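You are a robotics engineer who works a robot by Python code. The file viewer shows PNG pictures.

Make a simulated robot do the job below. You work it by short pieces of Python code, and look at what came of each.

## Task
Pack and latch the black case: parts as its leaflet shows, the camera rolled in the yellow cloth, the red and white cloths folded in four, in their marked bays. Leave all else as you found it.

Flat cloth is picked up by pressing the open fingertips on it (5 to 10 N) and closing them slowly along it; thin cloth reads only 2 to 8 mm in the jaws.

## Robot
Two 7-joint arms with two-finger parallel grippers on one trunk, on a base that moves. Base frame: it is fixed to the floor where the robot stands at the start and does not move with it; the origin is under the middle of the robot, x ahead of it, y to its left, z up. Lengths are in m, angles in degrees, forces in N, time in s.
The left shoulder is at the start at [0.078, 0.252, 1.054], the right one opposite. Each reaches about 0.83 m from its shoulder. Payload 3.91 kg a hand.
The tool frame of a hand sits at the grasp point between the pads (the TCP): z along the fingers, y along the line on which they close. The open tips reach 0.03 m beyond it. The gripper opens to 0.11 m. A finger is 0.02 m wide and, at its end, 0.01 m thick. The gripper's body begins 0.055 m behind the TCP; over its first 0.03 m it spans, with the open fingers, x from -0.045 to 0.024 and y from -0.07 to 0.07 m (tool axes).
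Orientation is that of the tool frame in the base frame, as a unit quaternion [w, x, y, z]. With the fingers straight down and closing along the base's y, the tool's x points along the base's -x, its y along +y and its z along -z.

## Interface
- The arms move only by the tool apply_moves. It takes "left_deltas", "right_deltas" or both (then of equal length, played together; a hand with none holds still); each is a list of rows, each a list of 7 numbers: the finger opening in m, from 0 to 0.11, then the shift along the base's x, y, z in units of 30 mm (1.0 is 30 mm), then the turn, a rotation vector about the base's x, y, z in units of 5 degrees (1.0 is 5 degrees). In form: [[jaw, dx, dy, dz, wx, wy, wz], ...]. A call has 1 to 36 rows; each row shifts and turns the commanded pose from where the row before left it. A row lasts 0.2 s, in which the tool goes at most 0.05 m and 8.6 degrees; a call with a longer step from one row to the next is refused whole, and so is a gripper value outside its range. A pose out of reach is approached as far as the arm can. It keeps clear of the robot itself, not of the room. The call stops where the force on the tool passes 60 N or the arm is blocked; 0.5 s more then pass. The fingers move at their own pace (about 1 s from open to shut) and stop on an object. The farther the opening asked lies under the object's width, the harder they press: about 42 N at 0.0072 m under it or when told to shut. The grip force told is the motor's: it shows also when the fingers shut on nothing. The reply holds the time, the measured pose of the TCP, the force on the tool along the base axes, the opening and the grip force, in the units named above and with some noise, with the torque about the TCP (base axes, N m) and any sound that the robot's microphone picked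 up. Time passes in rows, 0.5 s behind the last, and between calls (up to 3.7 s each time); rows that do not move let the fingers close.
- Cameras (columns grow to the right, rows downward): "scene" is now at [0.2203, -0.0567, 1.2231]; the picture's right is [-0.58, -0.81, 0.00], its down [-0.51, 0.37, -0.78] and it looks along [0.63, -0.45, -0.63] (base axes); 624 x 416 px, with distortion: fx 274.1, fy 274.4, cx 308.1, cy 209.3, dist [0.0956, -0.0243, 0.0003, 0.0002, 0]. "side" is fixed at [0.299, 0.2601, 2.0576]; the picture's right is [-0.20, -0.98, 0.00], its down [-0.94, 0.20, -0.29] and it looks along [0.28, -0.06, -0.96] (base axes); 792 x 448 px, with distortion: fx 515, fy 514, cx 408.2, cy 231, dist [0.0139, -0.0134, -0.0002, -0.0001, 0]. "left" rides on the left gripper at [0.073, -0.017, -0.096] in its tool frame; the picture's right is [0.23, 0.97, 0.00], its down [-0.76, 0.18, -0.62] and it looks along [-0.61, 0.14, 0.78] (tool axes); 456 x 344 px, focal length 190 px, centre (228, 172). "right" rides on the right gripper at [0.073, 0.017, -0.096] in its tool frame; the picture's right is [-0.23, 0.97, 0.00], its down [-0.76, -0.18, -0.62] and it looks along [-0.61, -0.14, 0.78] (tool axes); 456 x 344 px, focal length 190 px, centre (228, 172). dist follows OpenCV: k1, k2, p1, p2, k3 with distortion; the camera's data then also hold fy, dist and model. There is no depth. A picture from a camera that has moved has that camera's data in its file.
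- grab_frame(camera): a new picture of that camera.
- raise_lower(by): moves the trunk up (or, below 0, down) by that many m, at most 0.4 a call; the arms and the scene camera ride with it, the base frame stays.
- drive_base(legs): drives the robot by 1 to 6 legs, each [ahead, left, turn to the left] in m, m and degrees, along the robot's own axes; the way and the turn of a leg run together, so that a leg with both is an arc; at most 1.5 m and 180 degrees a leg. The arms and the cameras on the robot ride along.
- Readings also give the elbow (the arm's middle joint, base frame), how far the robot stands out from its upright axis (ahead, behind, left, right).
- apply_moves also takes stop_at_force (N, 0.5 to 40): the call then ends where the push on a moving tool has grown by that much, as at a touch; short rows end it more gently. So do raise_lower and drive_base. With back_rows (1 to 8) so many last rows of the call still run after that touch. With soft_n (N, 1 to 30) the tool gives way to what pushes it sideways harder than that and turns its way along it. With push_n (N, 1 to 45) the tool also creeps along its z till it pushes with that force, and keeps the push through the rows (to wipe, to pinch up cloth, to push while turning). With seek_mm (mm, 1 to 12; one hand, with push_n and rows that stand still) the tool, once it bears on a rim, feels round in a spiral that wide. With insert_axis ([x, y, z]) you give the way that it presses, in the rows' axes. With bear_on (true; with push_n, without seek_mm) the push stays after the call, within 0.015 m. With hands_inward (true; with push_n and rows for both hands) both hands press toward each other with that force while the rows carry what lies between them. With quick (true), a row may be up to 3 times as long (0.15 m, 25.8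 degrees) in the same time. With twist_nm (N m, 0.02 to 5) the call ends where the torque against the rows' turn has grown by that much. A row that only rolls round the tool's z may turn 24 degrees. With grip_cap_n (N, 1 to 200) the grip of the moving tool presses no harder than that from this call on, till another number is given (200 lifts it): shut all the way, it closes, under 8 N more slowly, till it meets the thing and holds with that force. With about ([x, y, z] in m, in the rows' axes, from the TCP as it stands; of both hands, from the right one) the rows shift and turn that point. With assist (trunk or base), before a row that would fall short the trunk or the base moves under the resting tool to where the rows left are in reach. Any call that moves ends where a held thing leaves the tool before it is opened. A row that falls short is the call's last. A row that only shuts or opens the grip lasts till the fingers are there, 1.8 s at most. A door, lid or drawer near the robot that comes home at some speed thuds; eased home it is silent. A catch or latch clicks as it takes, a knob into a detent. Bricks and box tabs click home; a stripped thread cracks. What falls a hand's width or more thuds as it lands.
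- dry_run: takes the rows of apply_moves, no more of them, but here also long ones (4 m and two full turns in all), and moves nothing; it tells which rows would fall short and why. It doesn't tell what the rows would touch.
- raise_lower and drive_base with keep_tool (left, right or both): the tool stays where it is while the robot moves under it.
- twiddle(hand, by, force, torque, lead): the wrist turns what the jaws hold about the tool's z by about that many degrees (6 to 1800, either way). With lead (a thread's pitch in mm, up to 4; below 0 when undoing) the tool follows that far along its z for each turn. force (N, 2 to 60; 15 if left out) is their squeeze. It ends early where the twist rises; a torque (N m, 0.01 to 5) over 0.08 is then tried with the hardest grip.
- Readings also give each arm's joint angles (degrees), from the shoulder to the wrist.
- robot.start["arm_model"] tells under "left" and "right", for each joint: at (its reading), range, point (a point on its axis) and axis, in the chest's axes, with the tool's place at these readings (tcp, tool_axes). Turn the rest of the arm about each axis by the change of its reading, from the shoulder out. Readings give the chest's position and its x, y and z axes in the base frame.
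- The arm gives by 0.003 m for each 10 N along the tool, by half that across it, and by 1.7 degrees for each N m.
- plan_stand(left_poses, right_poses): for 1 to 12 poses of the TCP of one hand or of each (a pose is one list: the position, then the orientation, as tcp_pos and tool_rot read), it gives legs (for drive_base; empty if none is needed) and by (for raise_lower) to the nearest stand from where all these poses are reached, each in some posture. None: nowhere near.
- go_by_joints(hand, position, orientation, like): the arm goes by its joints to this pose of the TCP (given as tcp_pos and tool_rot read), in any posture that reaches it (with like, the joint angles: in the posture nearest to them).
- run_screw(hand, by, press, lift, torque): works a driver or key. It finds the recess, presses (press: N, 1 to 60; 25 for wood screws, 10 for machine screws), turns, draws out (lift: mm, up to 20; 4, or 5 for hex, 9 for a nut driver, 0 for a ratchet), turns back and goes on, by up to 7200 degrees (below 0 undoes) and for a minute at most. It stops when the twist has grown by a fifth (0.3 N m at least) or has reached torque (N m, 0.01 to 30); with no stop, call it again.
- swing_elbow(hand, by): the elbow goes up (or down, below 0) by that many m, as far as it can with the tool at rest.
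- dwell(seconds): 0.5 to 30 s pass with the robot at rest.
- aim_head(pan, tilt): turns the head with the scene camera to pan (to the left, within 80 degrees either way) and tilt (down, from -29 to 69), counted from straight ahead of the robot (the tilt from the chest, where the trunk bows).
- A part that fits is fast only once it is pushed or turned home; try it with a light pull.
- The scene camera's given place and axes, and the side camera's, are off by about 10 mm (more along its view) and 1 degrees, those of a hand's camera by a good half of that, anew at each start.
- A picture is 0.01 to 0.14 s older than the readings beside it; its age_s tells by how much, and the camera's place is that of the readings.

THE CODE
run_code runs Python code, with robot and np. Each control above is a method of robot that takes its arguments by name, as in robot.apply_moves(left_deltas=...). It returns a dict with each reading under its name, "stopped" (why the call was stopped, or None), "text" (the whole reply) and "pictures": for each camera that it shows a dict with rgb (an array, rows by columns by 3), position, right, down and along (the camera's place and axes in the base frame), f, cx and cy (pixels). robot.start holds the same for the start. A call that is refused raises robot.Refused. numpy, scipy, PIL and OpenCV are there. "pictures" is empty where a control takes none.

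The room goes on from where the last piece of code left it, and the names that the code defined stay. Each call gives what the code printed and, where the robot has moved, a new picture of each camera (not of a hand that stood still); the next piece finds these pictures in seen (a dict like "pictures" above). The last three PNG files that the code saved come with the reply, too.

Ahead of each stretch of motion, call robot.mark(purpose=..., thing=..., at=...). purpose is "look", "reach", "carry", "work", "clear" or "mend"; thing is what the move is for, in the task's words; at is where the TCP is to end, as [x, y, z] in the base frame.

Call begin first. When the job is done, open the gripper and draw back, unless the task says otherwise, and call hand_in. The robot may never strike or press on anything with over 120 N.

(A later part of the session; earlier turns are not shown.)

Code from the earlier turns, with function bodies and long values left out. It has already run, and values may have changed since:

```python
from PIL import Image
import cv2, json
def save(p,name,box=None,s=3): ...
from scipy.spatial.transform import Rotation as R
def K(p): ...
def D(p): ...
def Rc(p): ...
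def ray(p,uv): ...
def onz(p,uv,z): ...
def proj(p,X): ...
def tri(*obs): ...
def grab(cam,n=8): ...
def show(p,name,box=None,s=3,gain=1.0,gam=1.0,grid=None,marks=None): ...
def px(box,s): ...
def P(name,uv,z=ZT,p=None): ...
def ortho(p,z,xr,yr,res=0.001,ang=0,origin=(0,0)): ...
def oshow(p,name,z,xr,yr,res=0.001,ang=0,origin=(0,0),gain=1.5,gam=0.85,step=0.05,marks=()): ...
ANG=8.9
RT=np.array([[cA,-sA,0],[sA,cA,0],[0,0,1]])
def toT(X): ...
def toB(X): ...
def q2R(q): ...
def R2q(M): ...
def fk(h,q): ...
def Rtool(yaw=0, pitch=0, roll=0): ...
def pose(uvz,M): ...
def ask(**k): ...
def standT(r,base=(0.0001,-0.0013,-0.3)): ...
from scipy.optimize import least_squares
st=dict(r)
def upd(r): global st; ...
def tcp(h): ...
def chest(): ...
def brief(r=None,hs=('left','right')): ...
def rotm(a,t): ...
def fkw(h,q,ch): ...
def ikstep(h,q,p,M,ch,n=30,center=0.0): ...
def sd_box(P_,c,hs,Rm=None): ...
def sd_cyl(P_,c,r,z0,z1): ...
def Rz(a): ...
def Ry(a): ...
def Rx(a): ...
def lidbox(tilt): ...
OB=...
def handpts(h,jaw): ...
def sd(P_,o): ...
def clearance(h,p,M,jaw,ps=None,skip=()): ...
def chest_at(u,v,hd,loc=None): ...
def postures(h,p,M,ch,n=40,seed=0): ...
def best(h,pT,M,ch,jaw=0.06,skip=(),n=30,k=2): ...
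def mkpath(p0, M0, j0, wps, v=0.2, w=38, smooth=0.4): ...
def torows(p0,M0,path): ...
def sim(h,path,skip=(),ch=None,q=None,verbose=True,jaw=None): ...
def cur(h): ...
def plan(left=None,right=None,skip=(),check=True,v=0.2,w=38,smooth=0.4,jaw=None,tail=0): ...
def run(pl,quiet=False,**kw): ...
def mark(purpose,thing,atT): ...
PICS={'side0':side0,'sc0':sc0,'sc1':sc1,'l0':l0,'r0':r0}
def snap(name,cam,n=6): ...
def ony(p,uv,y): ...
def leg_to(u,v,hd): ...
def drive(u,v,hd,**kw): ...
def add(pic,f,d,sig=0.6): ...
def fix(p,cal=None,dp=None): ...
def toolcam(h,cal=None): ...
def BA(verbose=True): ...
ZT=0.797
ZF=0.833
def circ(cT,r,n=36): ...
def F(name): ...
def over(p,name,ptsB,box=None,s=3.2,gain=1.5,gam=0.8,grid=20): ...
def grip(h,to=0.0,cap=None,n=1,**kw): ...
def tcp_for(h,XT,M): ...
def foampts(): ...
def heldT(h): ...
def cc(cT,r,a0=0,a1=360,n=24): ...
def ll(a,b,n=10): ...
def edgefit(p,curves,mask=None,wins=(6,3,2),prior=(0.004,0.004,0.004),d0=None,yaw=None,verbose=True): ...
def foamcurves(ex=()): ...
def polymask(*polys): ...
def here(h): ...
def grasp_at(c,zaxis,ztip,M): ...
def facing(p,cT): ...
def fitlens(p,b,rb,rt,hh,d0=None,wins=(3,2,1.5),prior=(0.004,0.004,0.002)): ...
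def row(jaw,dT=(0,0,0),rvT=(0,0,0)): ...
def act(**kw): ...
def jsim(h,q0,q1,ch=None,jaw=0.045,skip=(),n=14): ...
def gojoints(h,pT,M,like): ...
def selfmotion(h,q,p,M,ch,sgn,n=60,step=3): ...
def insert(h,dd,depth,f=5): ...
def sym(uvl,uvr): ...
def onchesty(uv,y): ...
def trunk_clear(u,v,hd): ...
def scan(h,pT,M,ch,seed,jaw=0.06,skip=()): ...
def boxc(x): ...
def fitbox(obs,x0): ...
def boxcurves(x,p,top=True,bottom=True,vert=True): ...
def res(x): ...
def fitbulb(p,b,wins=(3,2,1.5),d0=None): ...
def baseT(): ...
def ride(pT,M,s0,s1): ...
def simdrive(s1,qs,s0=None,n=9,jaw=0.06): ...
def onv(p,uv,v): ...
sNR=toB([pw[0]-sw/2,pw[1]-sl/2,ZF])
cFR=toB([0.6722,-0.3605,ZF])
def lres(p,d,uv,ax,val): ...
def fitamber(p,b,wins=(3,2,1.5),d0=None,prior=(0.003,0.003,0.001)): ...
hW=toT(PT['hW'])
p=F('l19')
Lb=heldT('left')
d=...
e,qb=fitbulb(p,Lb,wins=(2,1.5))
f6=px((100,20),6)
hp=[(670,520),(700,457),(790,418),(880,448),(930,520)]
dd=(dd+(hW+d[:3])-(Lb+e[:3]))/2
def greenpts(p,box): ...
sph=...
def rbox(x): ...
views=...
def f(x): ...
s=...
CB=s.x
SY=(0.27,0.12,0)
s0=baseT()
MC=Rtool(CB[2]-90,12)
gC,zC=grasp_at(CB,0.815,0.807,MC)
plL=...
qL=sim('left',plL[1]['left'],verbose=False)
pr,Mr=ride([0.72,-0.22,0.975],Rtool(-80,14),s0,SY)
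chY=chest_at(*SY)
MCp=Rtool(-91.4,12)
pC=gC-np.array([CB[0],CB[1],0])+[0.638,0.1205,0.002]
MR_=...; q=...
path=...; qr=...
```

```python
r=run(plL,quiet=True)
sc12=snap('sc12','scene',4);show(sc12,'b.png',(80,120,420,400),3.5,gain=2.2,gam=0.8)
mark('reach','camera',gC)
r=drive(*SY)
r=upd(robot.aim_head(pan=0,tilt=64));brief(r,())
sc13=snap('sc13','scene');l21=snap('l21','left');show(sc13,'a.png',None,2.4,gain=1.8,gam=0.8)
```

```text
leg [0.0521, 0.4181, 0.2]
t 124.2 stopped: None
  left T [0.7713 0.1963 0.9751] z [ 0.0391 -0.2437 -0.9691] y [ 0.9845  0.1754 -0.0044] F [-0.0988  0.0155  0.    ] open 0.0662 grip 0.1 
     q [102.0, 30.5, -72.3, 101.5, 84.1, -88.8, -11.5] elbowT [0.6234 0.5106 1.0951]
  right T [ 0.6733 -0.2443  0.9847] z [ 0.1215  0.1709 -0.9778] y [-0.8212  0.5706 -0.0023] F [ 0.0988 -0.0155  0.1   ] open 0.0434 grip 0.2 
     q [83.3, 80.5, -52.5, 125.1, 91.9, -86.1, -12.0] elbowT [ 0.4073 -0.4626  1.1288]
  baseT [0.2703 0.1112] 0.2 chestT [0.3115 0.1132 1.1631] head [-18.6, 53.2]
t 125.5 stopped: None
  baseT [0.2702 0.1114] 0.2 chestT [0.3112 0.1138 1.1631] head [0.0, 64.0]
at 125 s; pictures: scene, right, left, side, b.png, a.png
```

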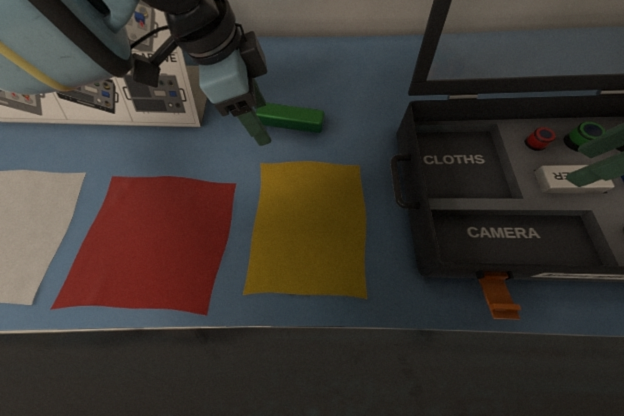

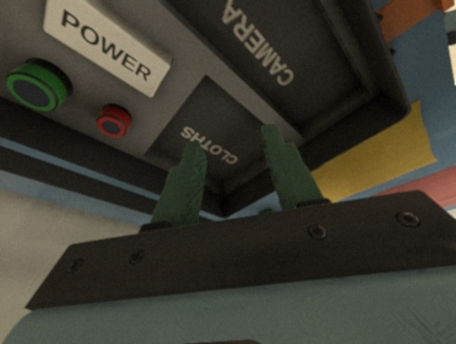

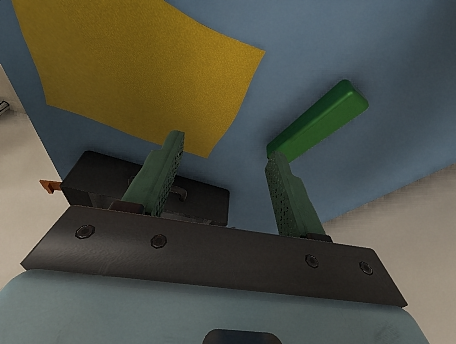

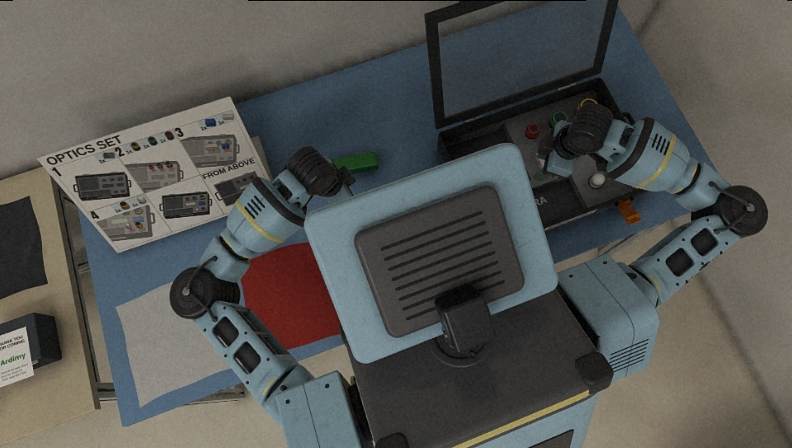

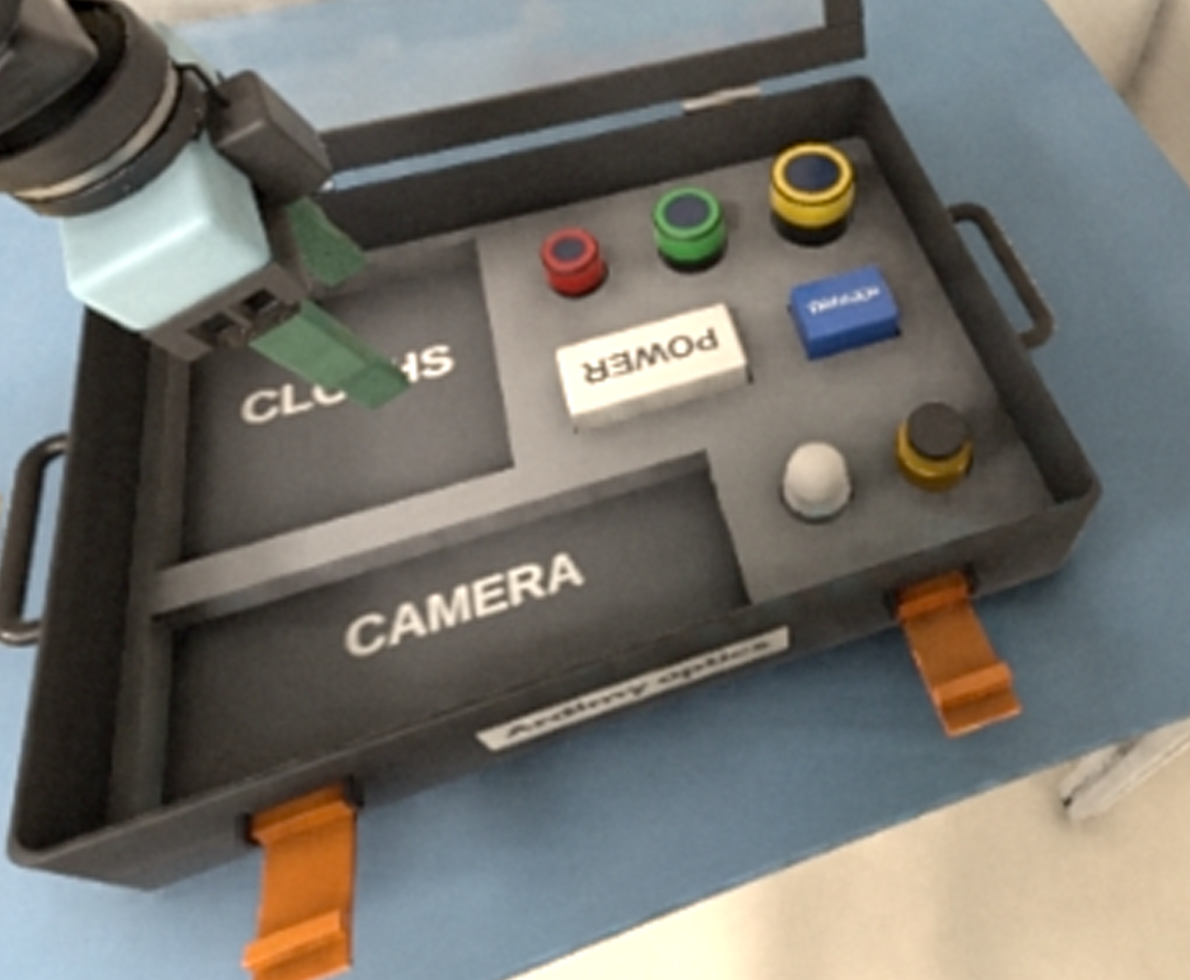

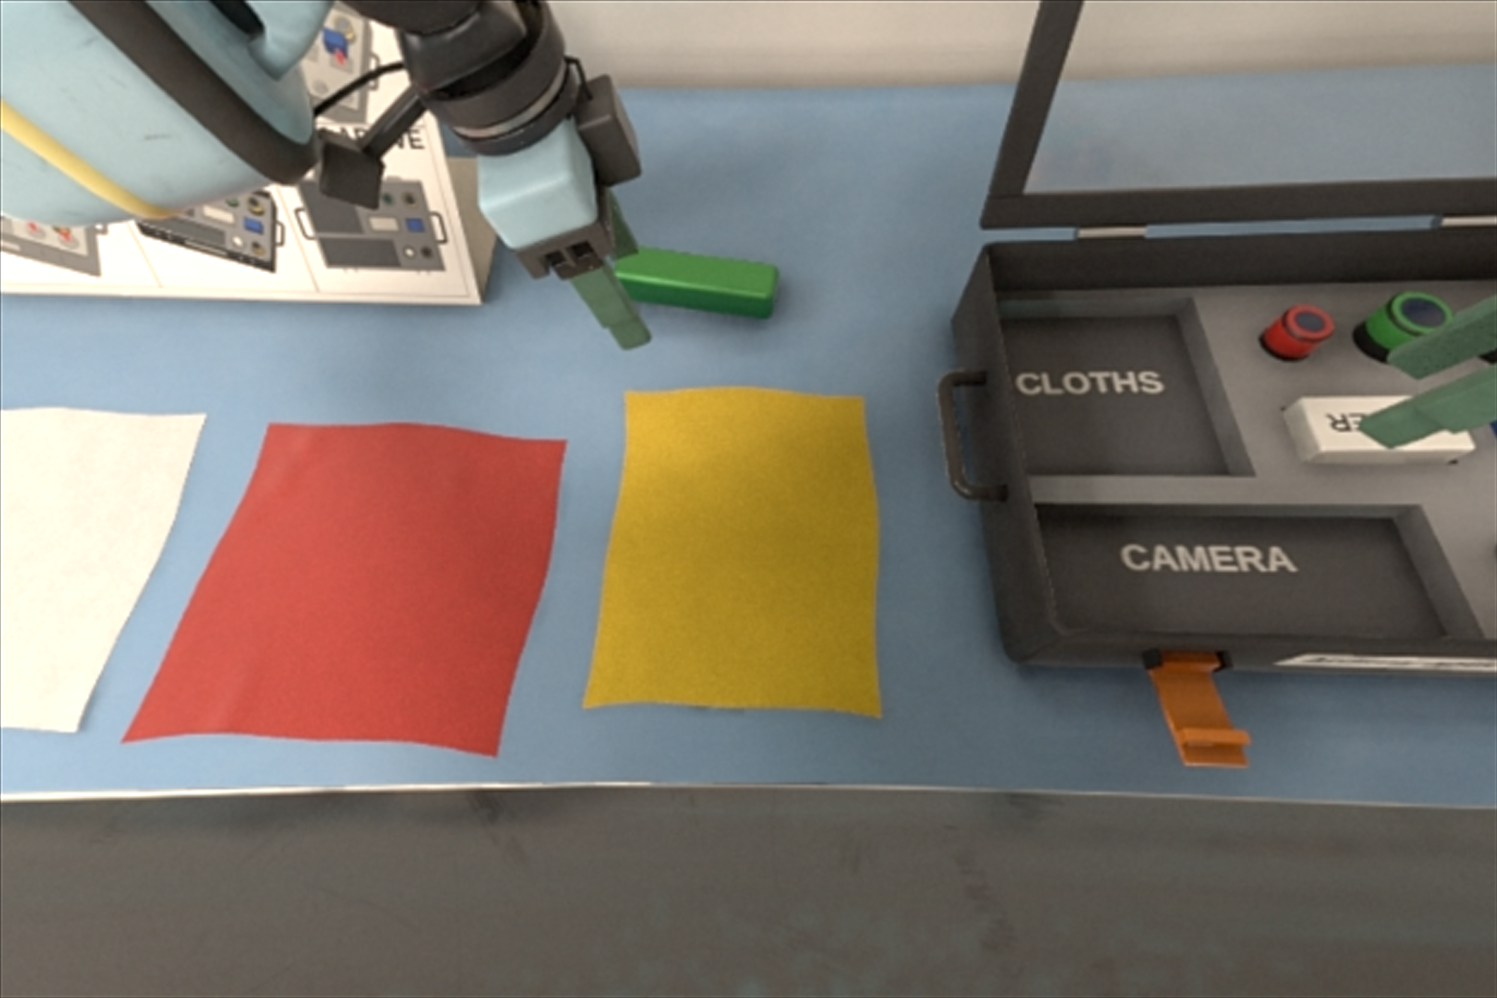

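```python
gC2=gC+[0.001,0.0005,0.001]
pl=plan(left=[(gC2-0.07*zC,MC,0.066),(gC2,MC,0.066,0.1)],skip=('cam',))
r=run(pl)
l22=snap('l22','left',4);p=F('l22');hh=cv2.convexHull(proj(p,rbox(CB)).astype(np.float32),returnPoints=False)[:,0]
over(p,'a.png',rbox(CB)[hh],(100,0,360,240),4,gain=2)
```

```text
left rows 10 ikerr 0.0000 margin 26 q [ 99.   3. -79.  38.  83. -79. -67.] elbow [0.65 0.35 1.07] 
   clear [(0.01, 'table', 'finger', 9), (0.058, 'leaf', 'hand', 3), (0.074, 'leaf', 'fore', 8), (0.191, 'hL', 'hand', 9), (0.199, 'lid', 'hand', 9)]
dry: every row is in reach
t 127.9 stopped: None
  left T [0.9097 0.164  0.8371] z [-0.0352 -0.2108 -0.9769] y [ 0.9847 -0.1741  0.0021] F [-0.6082 -0.006   0.1   ] open 0.0662 grip 0.0 
     q [97.6, 2.8, -75.3, 38.8, 79.7, -79.7, -66.9] elbowT [0.6497 0.3538 1.0619]
  baseT [0.2702 0.1114] 0.2 chestT [0.3112 0.1138 1.1632] head [0.0, 64.0]
  >> left joints allow a turn about the tool's z of: [100.0, -240.0]
at 128 s; pictures: scene, left, side, a.png
```

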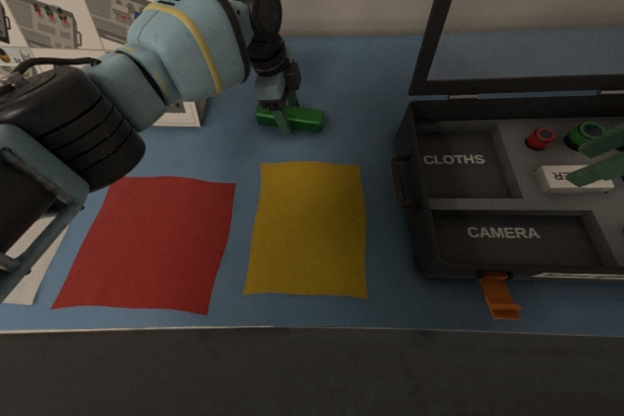

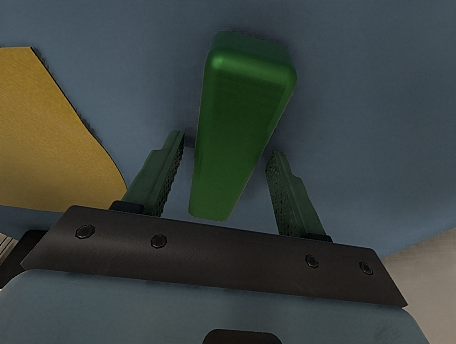

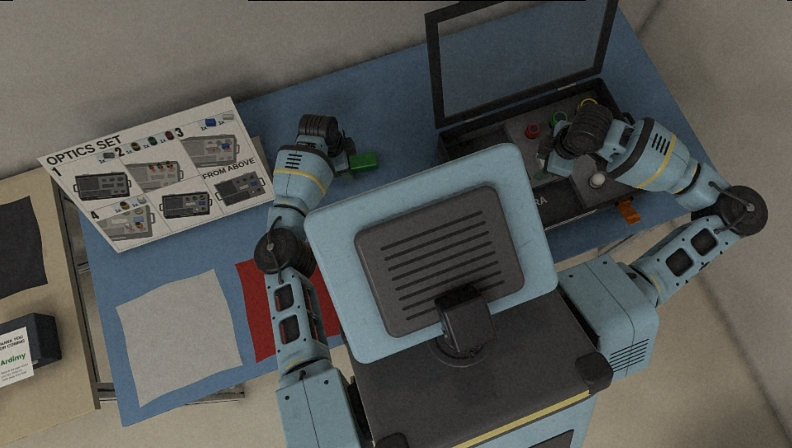

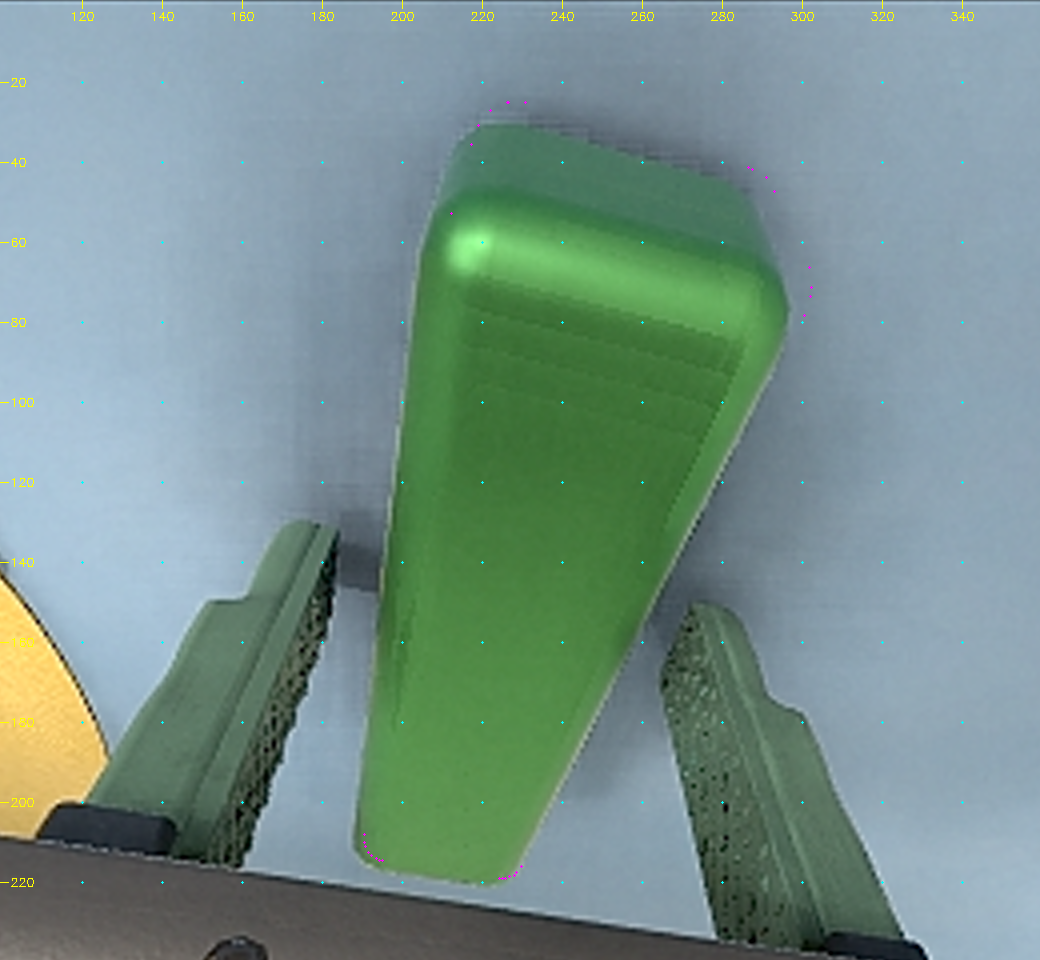

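```python
r=grip('left',0.0,20)
OB.pop('cam')
MCp=Rtool(-91.4,12);pC=gC2-np.array([CB[0],CB[1],0])+[0.649,0.1205+0.002,0.0]
ML=Rtool(-91.4,2);MRr=Rtool(88.6,2)
pl=plan(left=[(here('left')+[-0.008,0,0.045],None,0,0.13),(pC+[0.04,0,0.05],MCp,0),(pC+[0,0,0.012],MCp,0,0.1)],
        right=[([0.60,-0.16,0.97],Rtool(80,6),0.035,0.08)],jaw=0.04)
mark('carry','camera',pC)
r=run(pl)
r=run(plan(left=[(pC+[0,0,-0.004],None,0,0.02)],check=False,smooth=0.2),stop_at_force=4)
sc14=snap('sc14','scene',4);oshow(F('sc14'),'a.png',ZT,(0.47,0.85),(-0.08,0.32),0.0004,ANG,step=0.02)
l23=snap('l23','left',4);show(l23,'b.png',None,2.6,gain=1.6,gam=0.8)
```

```text
t 129.5 stopped: None
  left T [0.9092 0.164  0.8372] z [-0.0336 -0.2097 -0.9772] y [ 0.9847 -0.174   0.0035] F [-1.0403  0.4666 -0.1   ] open 0.0419 grip 16.9 
     q [97.5, 3.0, -75.3, 39.3, 79.7, -79.7, -66.7] elbowT [0.6496 0.3548 1.0611]
  baseT [0.2702 0.1114] 0.2 chestT [0.3111 0.1138 1.1631] head [0.0, 64.0]
  >> left joints allow a turn about the tool's z of: [100.0, -240.0]
left rows 12 ikerr 0.0000 margin 26 q [ 90.  24. -85. 114.  67. -83.  -3.] elbow [0.62 0.47 1.02] 
   clear [(0.016, 'table', 'finger', 0), (0.075, 'leaf', 'fore', 0), (0.075, 'leaf', 'hand', 1), (0.137, 'hL', 'hand', 11), (0.144, 'hL', 'finger', 8)]
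right rows 12 ikerr 0.0000 margin 3 q [ 87.  72. -58. 141.  90. -94. -13.] elbow [ 0.45 -0.45  1.11] 
   clear [(0.056, 'wF', 'finger', 8), (0.08, 'latchL', 'finger', 8), (0.089, 'wL', 'finger', 9), (0.107, 'foam', 'finger', 8), (0.113, 'Pin', 'finger', 0)]
dry: every row is in reach
t 132.2 stopped: None
  left T [0.6511 0.1274 0.8487] z [-0.0037 -0.21   -0.9777] y [ 0.9996 -0.0271  0.002 ] F [-0.5618  0.2904 -3.    ] open 0.0419 grip 16.7 
     q [89.0, 23.7, -84.0, 114.4, 67.0, -83.2, -3.5] elbowT [0.6145 0.4725 1.018 ]
  right T [ 0.6    -0.1602  0.9701] z [ 0.0212  0.1009 -0.9947] y [-0.9844  0.1758 -0.0031] F [ 0.0679 -0.2131 -0.2   ] open 0.0342 grip 0.1 
     q [83.7, 71.5, -54.6, 141.4, 89.5, -95.0, -12.7] elbowT [ 0.4505 -0.4462  1.103 ]
  baseT [0.2702 0.1114] 0.2 chestT [0.3113 0.1139 1.1632] head [0.0, 64.0]
  >> left joints allow a turn about the tool's z of: [170.0, -200.0]
  >> right joints allow a turn about the tool's z of: [180.0, -160.0]
t 133.9 stopped: stopped in row 6 (left hand): the force on the tool changed by as much as was asked; the commanded pose now lies on the row's line, as far along as the tool got
  left T [0.6507 0.1266 0.8388] z [-0.0059 -0.2169 -0.9762] y [ 0.9996 -0.0286  0.0003] F [-0.3797  0.1607 -2.4   ] open 0.0419 grip 17.1 
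     q [87.9, 23.8, -84.5, 113.7, 65.8, -82.1, -4.1] elbowT [0.6118 0.474  1.0131]
  baseT [0.2702 0.1114] 0.2 chestT [0.3112 0.1138 1.1632] head [0.0, 64.0]
  >> left joints allow a turn about the tool's z of: [170.0, -200.0]
  >> stopped in row 6 (left hand): the force on the tool changed by as much as was asked; the commanded pose now lies on the row's line, as far along as the tool got
at 134 s; pictures: scene, right, left, side, a.png, b.png
```

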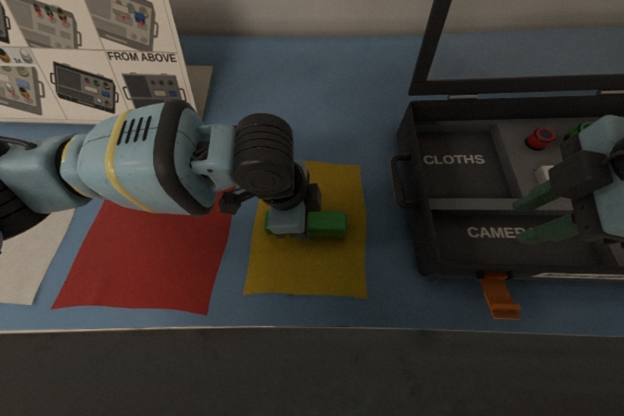

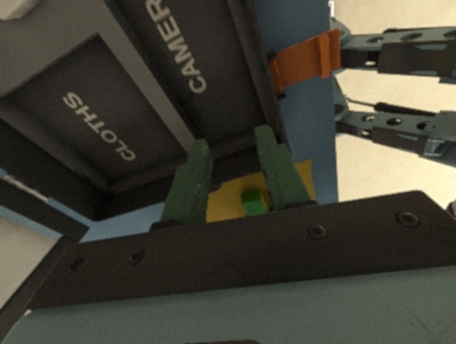

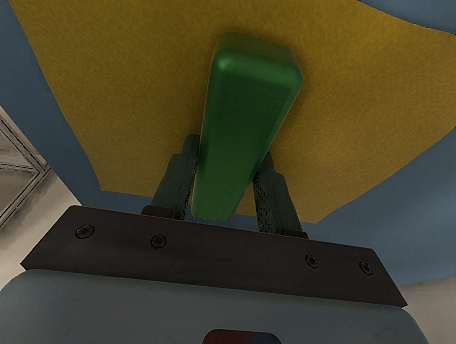

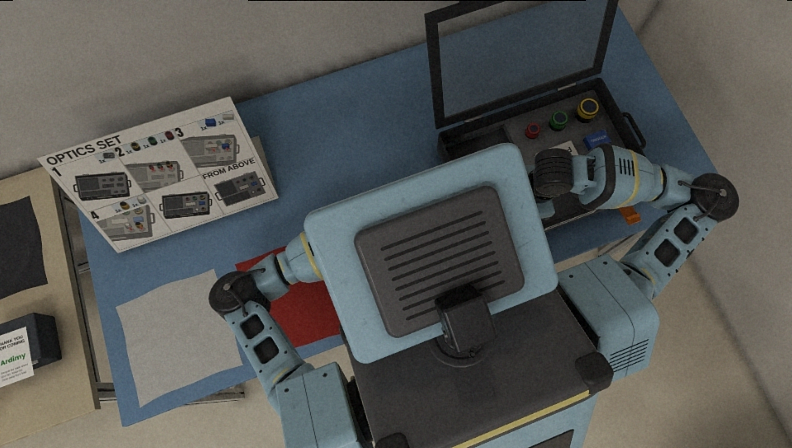

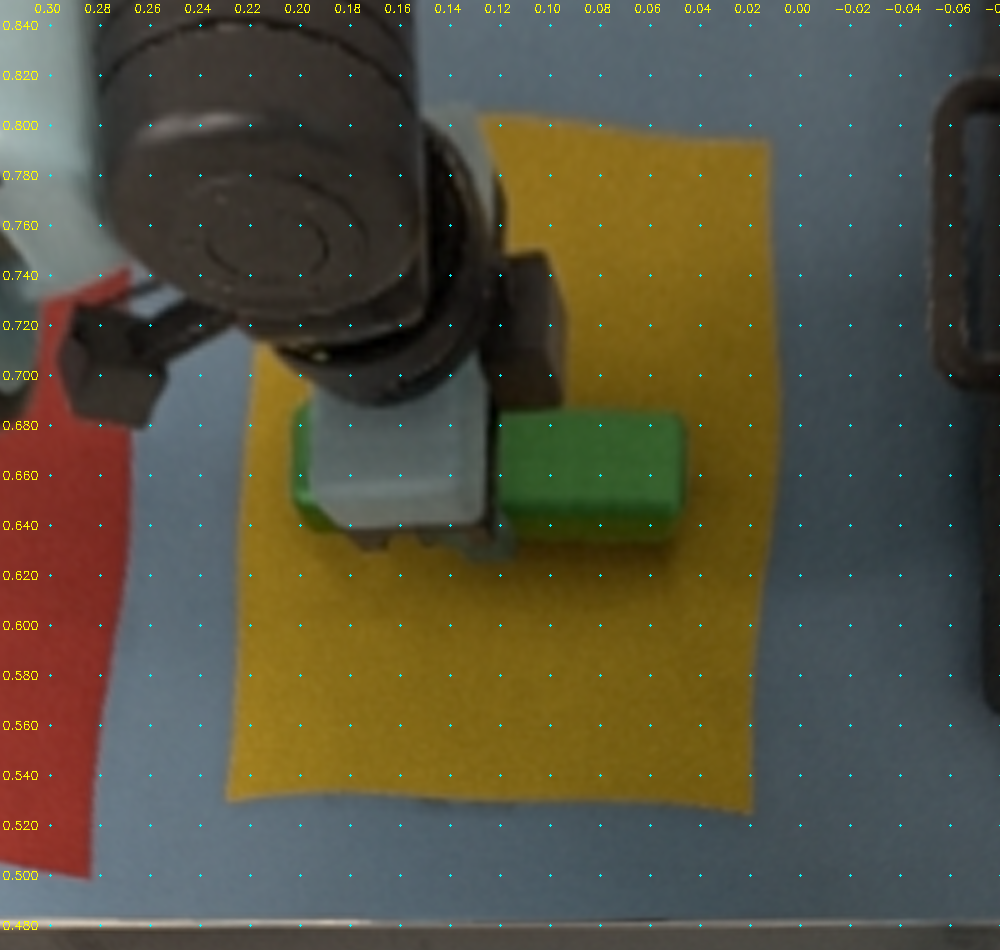

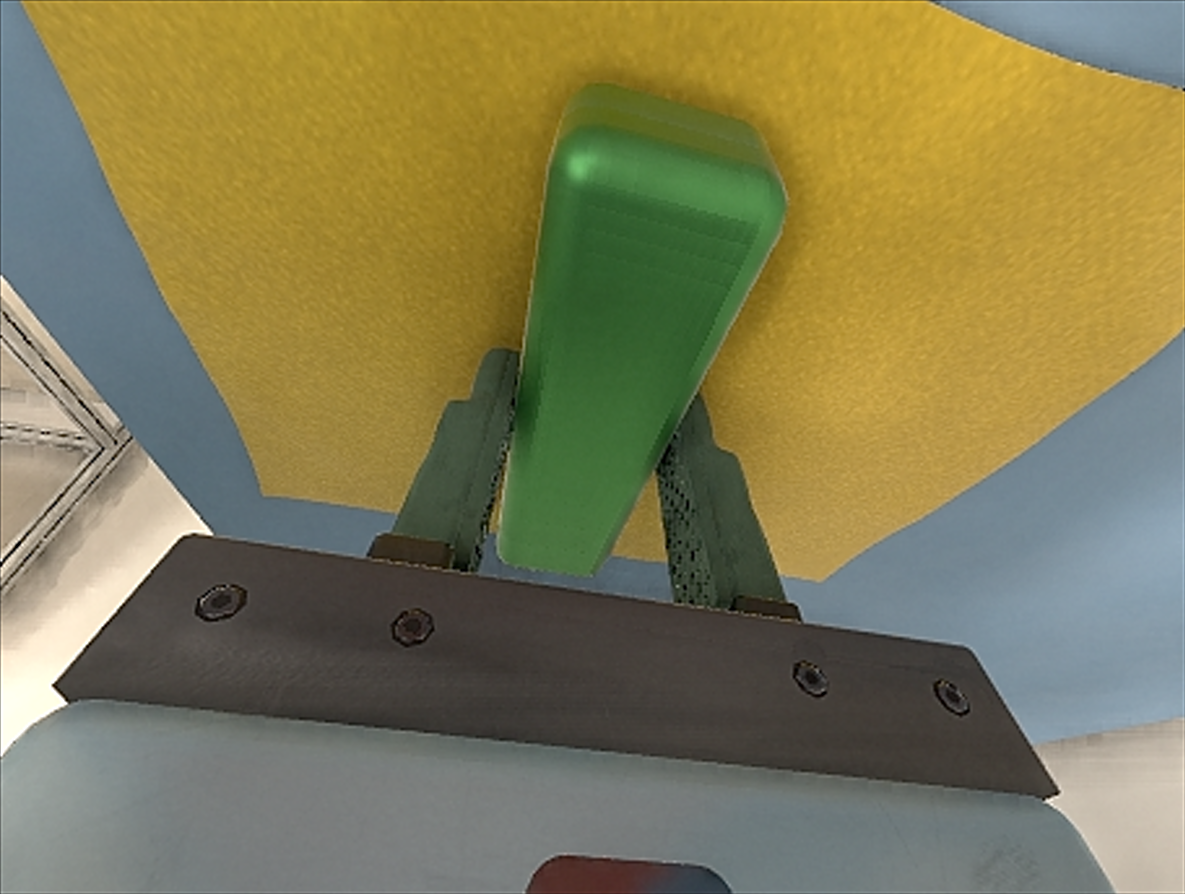

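```python
mark('clear','camera',here('left')+[0,0,0.05])
grip('left',0.056)
OB['cam']=('b',[0.651,0.122,ZT+0.018],[0.021,0.074,0.017],Rz(-1.5))
ML=Rtool(-91.4,1);MRr=Rtool(88.6,1)
OFF={'left':np.array([0.0005,-0.001,0.001]),'right':np.array([-0.003,0.004,0.0])}
pL=np.array([0.555,0.198,0.836])+OFF['left'];pR=np.array([0.551,0.046,0.836])+OFF['right']
pl=plan(left=[(here('left')+[0,0.004,0.048],None,0.056,0.13),(pL+[0.02,0,0.05],ML,0.032),(pL,ML,0.032,0.08)],
        right=[([0.57,-0.03,0.955],MRr,0.032,0.12),(pR+[0,0,0.05],MRr,0.032),(pR,MRr,0.032,0.08)],skip=('table',))
```

```text
t 134.4 stopped: None
  left T [0.6508 0.1263 0.839 ] z [-0.0065 -0.207  -0.9783] y [ 0.9995 -0.0302 -0.0003] F [-0.3797  0.1607 -0.1   ] open 0.0558 grip 0.1 
     q [88.1, 23.5, -84.6, 113.5, 65.9, -82.5, -4.0] elbowT [0.6125 0.472  1.0129]
  baseT [0.2702 0.1114] 0.2 chestT [0.3112 0.1138 1.1632] head [0.0, 64.0]
  >> left joints allow a turn about the tool's z of: [170.0, -200.0]
left rows 14 ikerr 0.0000 margin 10 q [ 93.  29. -97. 133.  64. -90.  13.] elbow [0.61 0.5  1.04] 
   clear [(0.007, 'cam', 'finger', 0), (0.134, 'hL', 'hand', 0), (0.153, 'hL', 'finger', 2), (0.164, 'wL', 'hand', 0), (0.169, 'wF', 'hand', 0)]
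right rows 14 ikerr 0.0147 margin 2 q [ 90.  26. -95. 133.  62. -93.  18.] elbow [ 0.61 -0.26  1.02] 
   clear [(0.045, 'wL', 'finger', 5), (0.046, 'wF', 'finger', 4), (0.048, 'cam', 'finger', 12), (0.05, 'wF', 'hand', 13), (0.05, 'wL', 'hand', 13)]
dry: every row is in reach
at 134 s; pictures: scene, left, side
```

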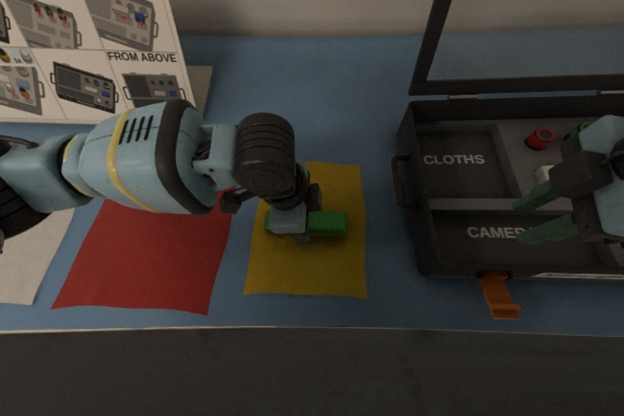

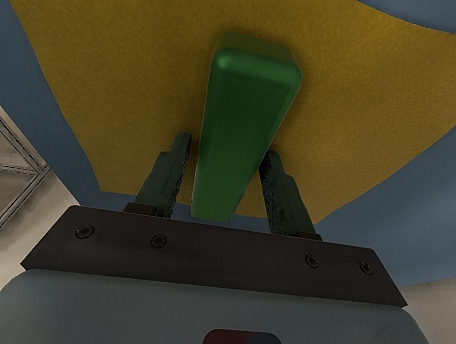

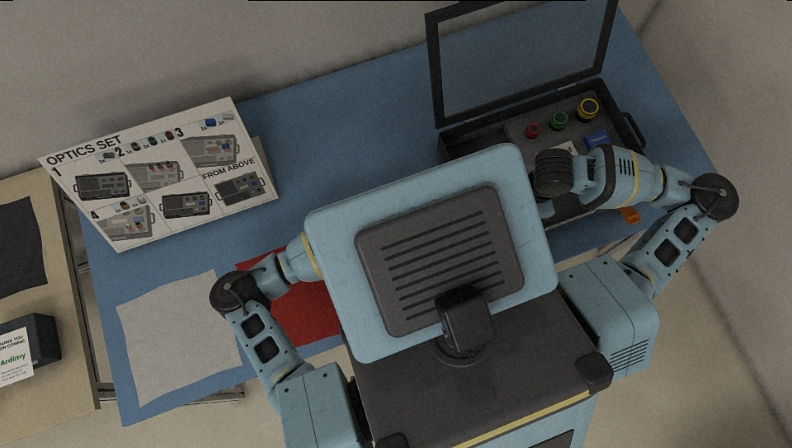

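```python
pl=plan(left=[(here('left')+[0,0.004,0.048],None,0.056,0.13),(pL+[0.02,0,0.05],ML,0.032),(pL,ML,0.032,0.08)],
        right=[([0.605,-0.03,0.955],MRr,0.032,0.12),(pR+[0.015,0,0.05],MRr,0.032),(pR,MRr,0.032,0.08)],skip=('table',))
mark('reach','yellow cloth, near edge',pL)
r=run(pl)
def handviews(tag,n=4,box=(90,20,370,250),s=2.8,gl=1.8,gr=2.4):
    l=snap('l'+tag,'left',n);r_=snap('r'+tag,'right',n);show(l,'t1.png',box,s,gain=gl,gam=0.8);show(r_,'t2.png',box,s,gain=gr,gam=0.8)
    a,b=Image.open('t1.png'),Image.open('t2.png');im=Image.new('RGB',(a.width*2,a.height));im.paste(a,(0,0));im.paste(b,(a.width,0));im.save('h.png')
    import os;os.remove('t1.png');os.remove('t2.png')
handviews('24')
```

```text
left rows 14 ikerr 0.0000 margin 10 q [ 93.  29. -97. 133.  64. -90.  13.] elbow [0.61 0.5  1.04] 
   clear [(0.007, 'cam', 'finger', 0), (0.134, 'hL', 'hand', 0), (0.153, 'hL', 'finger', 2), (0.164, 'wL', 'hand', 0), (0.169, 'wF', 'hand', 0)]
right rows 14 ikerr 0.0000 margin 2 q [ 88.  26. -93. 133.  62. -94.  18.] elbow [ 0.61 -0.26  1.01] 
   clear [(0.045, 'cam', 'finger', 9), (0.045, 'wL', 'finger', 4), (0.046, 'wF', 'finger', 4), (0.05, 'wF', 'hand', 13), (0.05, 'wL', 'hand', 13)]
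dry: every row is in reach
t 137.5 stopped: None
  left T [0.5556 0.1976 0.8369] z [-0.0017 -0.0197 -0.9998] y [ 0.9998 -0.0194 -0.0013] F [-0.1976  0.0309 -0.4   ] open 0.032 grip 0.1 
     q [86.8, 30.0, -91.1, 133.6, 61.6, -94.6, 11.0] elbowT [0.5946 0.5072 1.0112]
  right T [0.5476 0.0502 0.8366] z [ 0.0003  0.0184 -0.9998] y [-0.9996  0.0265  0.0002] F [-0.244  -0.2654 -0.3   ] open 0.0314 grip 0.1 
     q [86.6, 26.0, -91.8, 132.7, 61.1, -95.6, 17.1] elbowT [ 0.6048 -0.2556  1.005 ]
  baseT [0.2702 0.1114] 0.2 chestT [0.3112 0.1138 1.1632] head [0.0, 64.0]
  >> left joints allow a turn about the tool's z of: [200.0, -170.0]
  >> right joints allow a turn about the tool's z of: [170.0, -220.0]
at 138 s; pictures: scene, right, left, side, h.png
```

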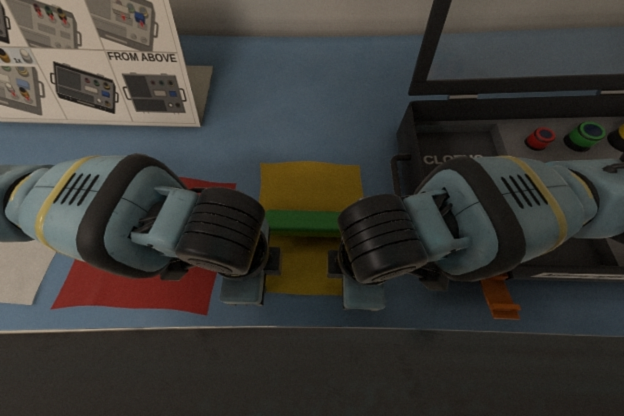

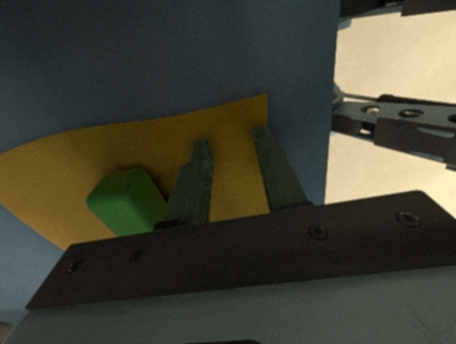

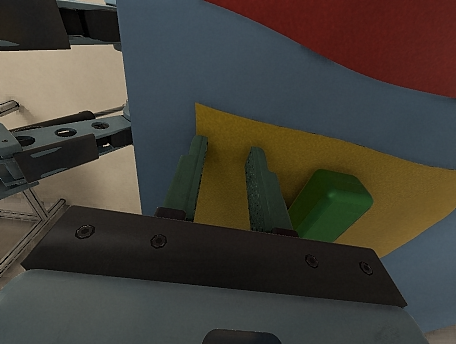

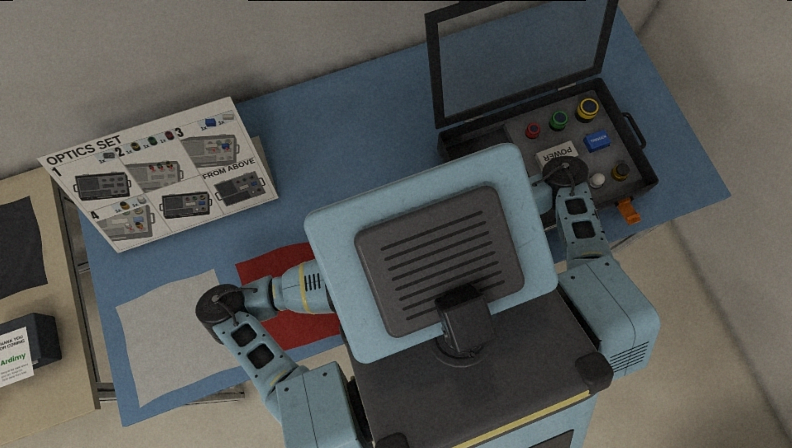

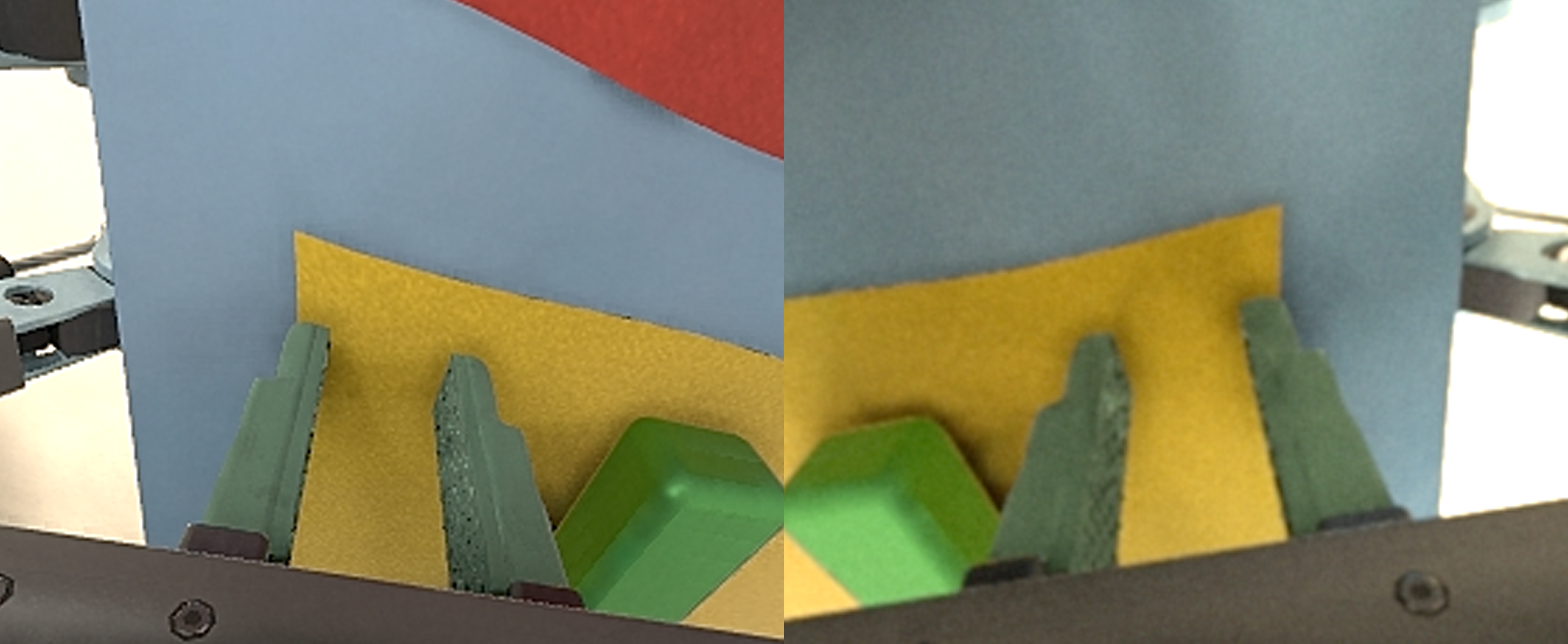

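```python
def pinch_rows(j0,drift=(0,0,0),settle=5,step=0.004):
    js=list(np.arange(j0-step,0.0115,-step))+[0.0];rows=[row(j0)]*settle;prev=j0
    for j in js:
        rows.append(row(round(float(j),4),np.array(drift)*(prev-max(j,0.004))/(j0-0.004)));prev=j
    return rows+[row(0.0)]*2
mark('work','yellow cloth, near edge',pL+[0.014,0,-0.008])
r=act(left_deltas=pinch_rows(0.032,(0.014,0,0)),right_deltas=pinch_rows(0.032,(0.014,0,0)),push_n=7,grip_cap_n=25)
handviews('25')
```

```text
t 140.9 stopped: None
  left T [0.5673 0.1971 0.831 ] z [-0.0002 -0.0184 -0.9998] y [ 0.9998 -0.0194  0.0002] F [-3.8506 -1.3202  8.    ] open 0.0022 grip 25.5 
     q [86.7, 30.3, -90.9, 131.1, 61.4, -93.4, 8.6] elbowT [0.5947 0.508  1.0109]
  right T [0.5606 0.0506 0.8308] z [-0.0031  0.0131 -0.9999] y [-0.9996  0.0265  0.0034] F [-3.4923 -0.9714  7.6   ] open 0.0022 grip 26.3 
     q [86.7, 26.2, -91.5, 129.8, 61.5, -94.6, 14.4] elbowT [ 0.6042 -0.2576  1.006 ]
  baseT [0.2702 0.1113] 0.2 chestT [0.3103 0.1134 1.1634] head [0.0, 64.0]
  >> left joints allow a turn about the tool's z of: [210.0, -180.0]
  >> right joints allow a turn about the tool's z of: [170.0, -200.0]
at 141 s; pictures: scene, right, left, side, h.png
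```

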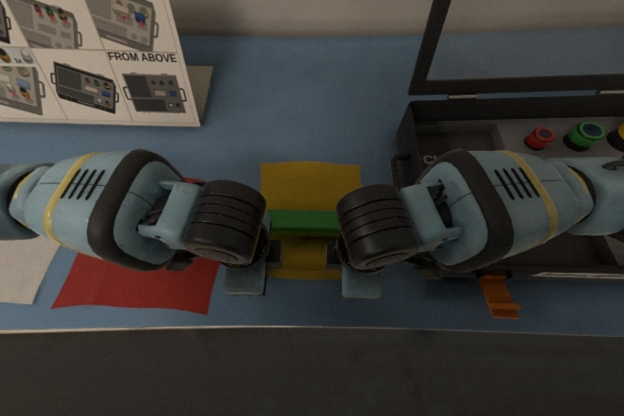

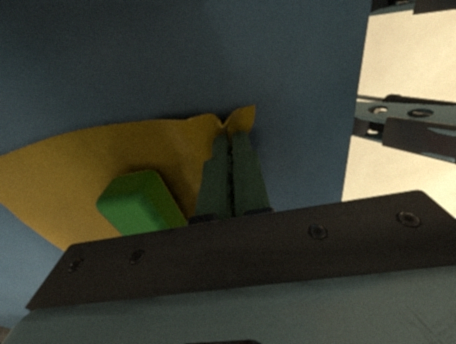

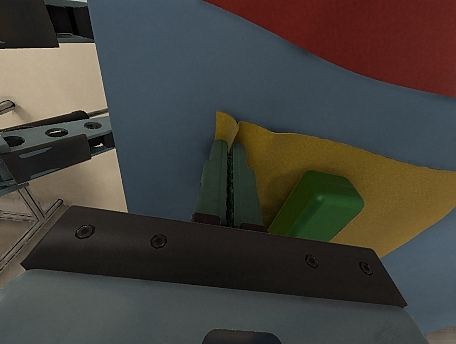

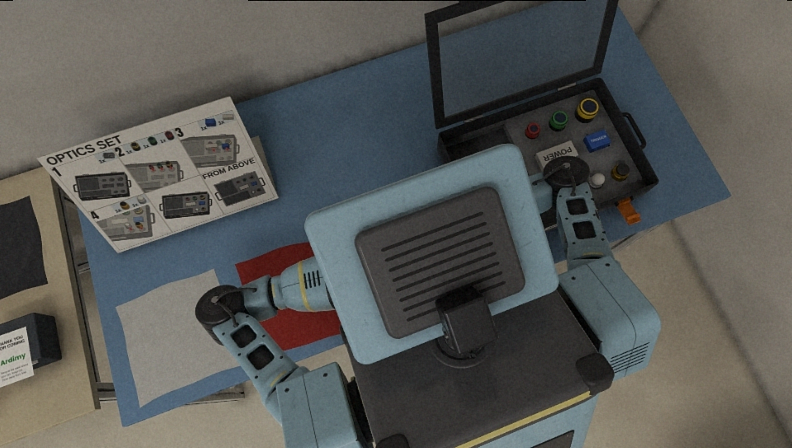

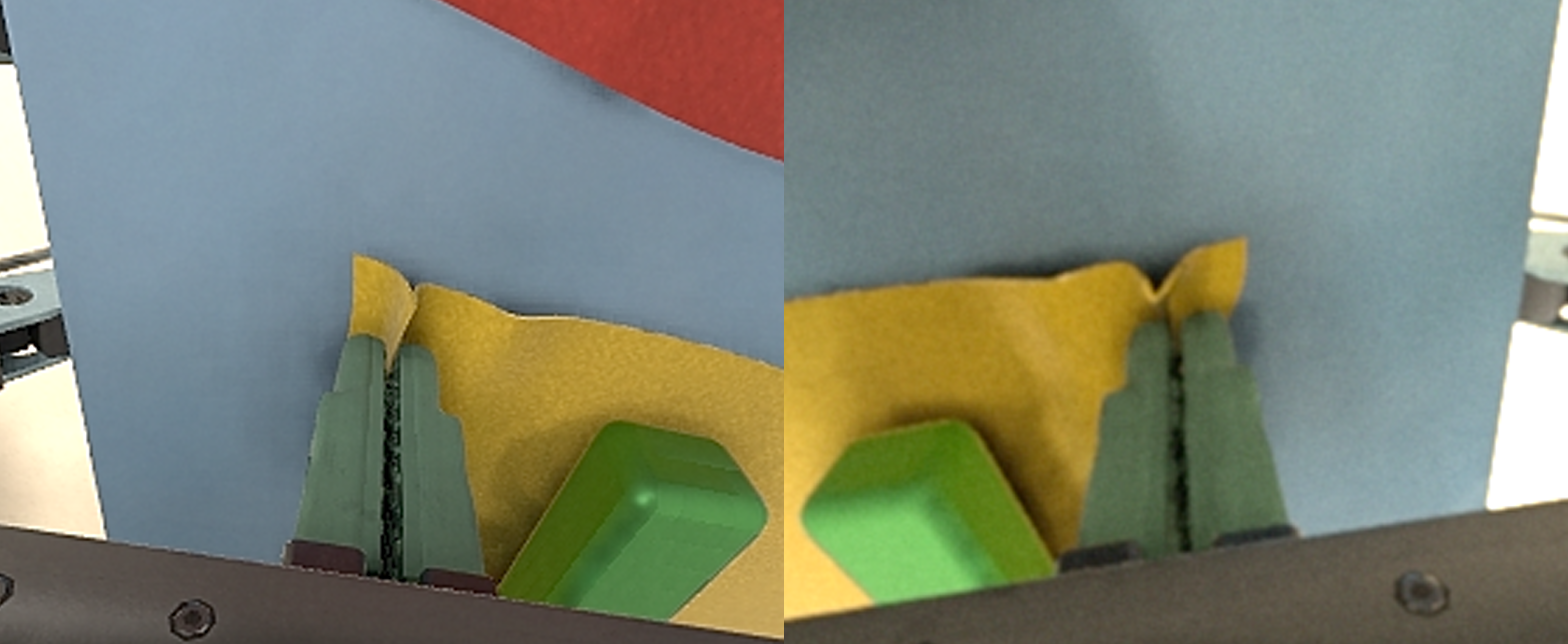

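```python
def tiltM(M,a,axis='y'): return RT@R.from_euler(axis,a,degrees=True).as_matrix()@RT.T@M
def tip(h):
    p,M=cur(h);return toT(p+0.03*M[:,2])
def tipwp(t,M,jaw,*rest): return (np.array(t)-0.03*toT(M[:,2]),M,jaw)+rest
def foldpath(h,pts,M0=None,jaw=0.0,v=0.07):
    t0=tip(h);M0=cur(h)[1] if M0 is None else M0
    return [tipwp(t0+[du,dv,dz],tiltM(M0,a),jaw,v) for du,dv,dz,a in pts]
pts=[(0.002,0,0.018,3),(0.014,0,0.039,10),(0.036,0,0.056,18),(0.062,0,0.062,26),(0.082,0,0.056,33),(0.092,0,0.045,35)]
pl=plan(left=foldpath('left',pts),right=foldpath('right',pts),skip=('table',),smooth=0.3,jaw=0.002,w=30)
mark('work','yellow cloth, first flap over the camera',pl[1]['left'][-1][0]@RT)
r=run(pl)
handviews('26')
sc15=snap('sc15','scene',4);show(sc15,'a.png',(220,130,400,310),5,gain=2,gam=0.8)
```

```text
left rows 12 ikerr 0.0000 margin 13 q [  97.   22.  -86.   88.  106. -100.  -24.] elbow [0.63 0.47 1.06] 
   clear [(0.009, 'cam', 'finger', 11), (0.116, 'leaf', 'fore', 11), (0.185, 'hL', 'hand', 10), (0.22, 'wL', 'hand', 10), (0.222, 'leaf', 'upper', 2)]
right rows 12 ikerr 0.0000 margin 14 q [ 96.  20. -86.  88. 105. -99. -19.] elbow [ 0.64 -0.22  1.05] 
   clear [(0.009, 'cam', 'finger', 11), (0.044, 'wF', 'hand', 0), (0.044, 'wL', 'hand', 0), (0.059, 'hL', 'hand', 11), (0.105, 'foam', 'hand', 11)]
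dry: every row is in reach
t 143.8 stopped: None
  left T [0.678  0.1974 0.8679] z [-0.5671 -0.0222 -0.8233] y [ 0.8236 -0.0169 -0.5669] F [-0.6058 -1.9295  0.1   ] open 0.0022 grip 25.9 
     q [94.1, 22.4, -83.1, 87.7, 102.9, -101.4, -23.6] elbowT [0.6276 0.4656 1.0448]
  right T [0.6708 0.0503 0.8682] z [-0.5665  0.019  -0.8238] y [-0.8235  0.025   0.5668] F [-0.694   2.0318  0.3   ] open 0.0022 grip 26.2 
     q [93.3, 20.2, -82.5, 88.0, 102.4, -101.1, -18.5] elbowT [ 0.6318 -0.2244  1.0399]
  baseT [0.2702 0.1114] 0.2 chestT [0.3112 0.1136 1.1637] head [0.0, 64.0]
  >> left joints allow a turn about the tool's z of: [150.0, -200.0]
  >> right joints allow a turn about the tool's z of: [220.0, -150.0]
at 144 s; pictures: scene, right, left, side, h.png, a.png
```

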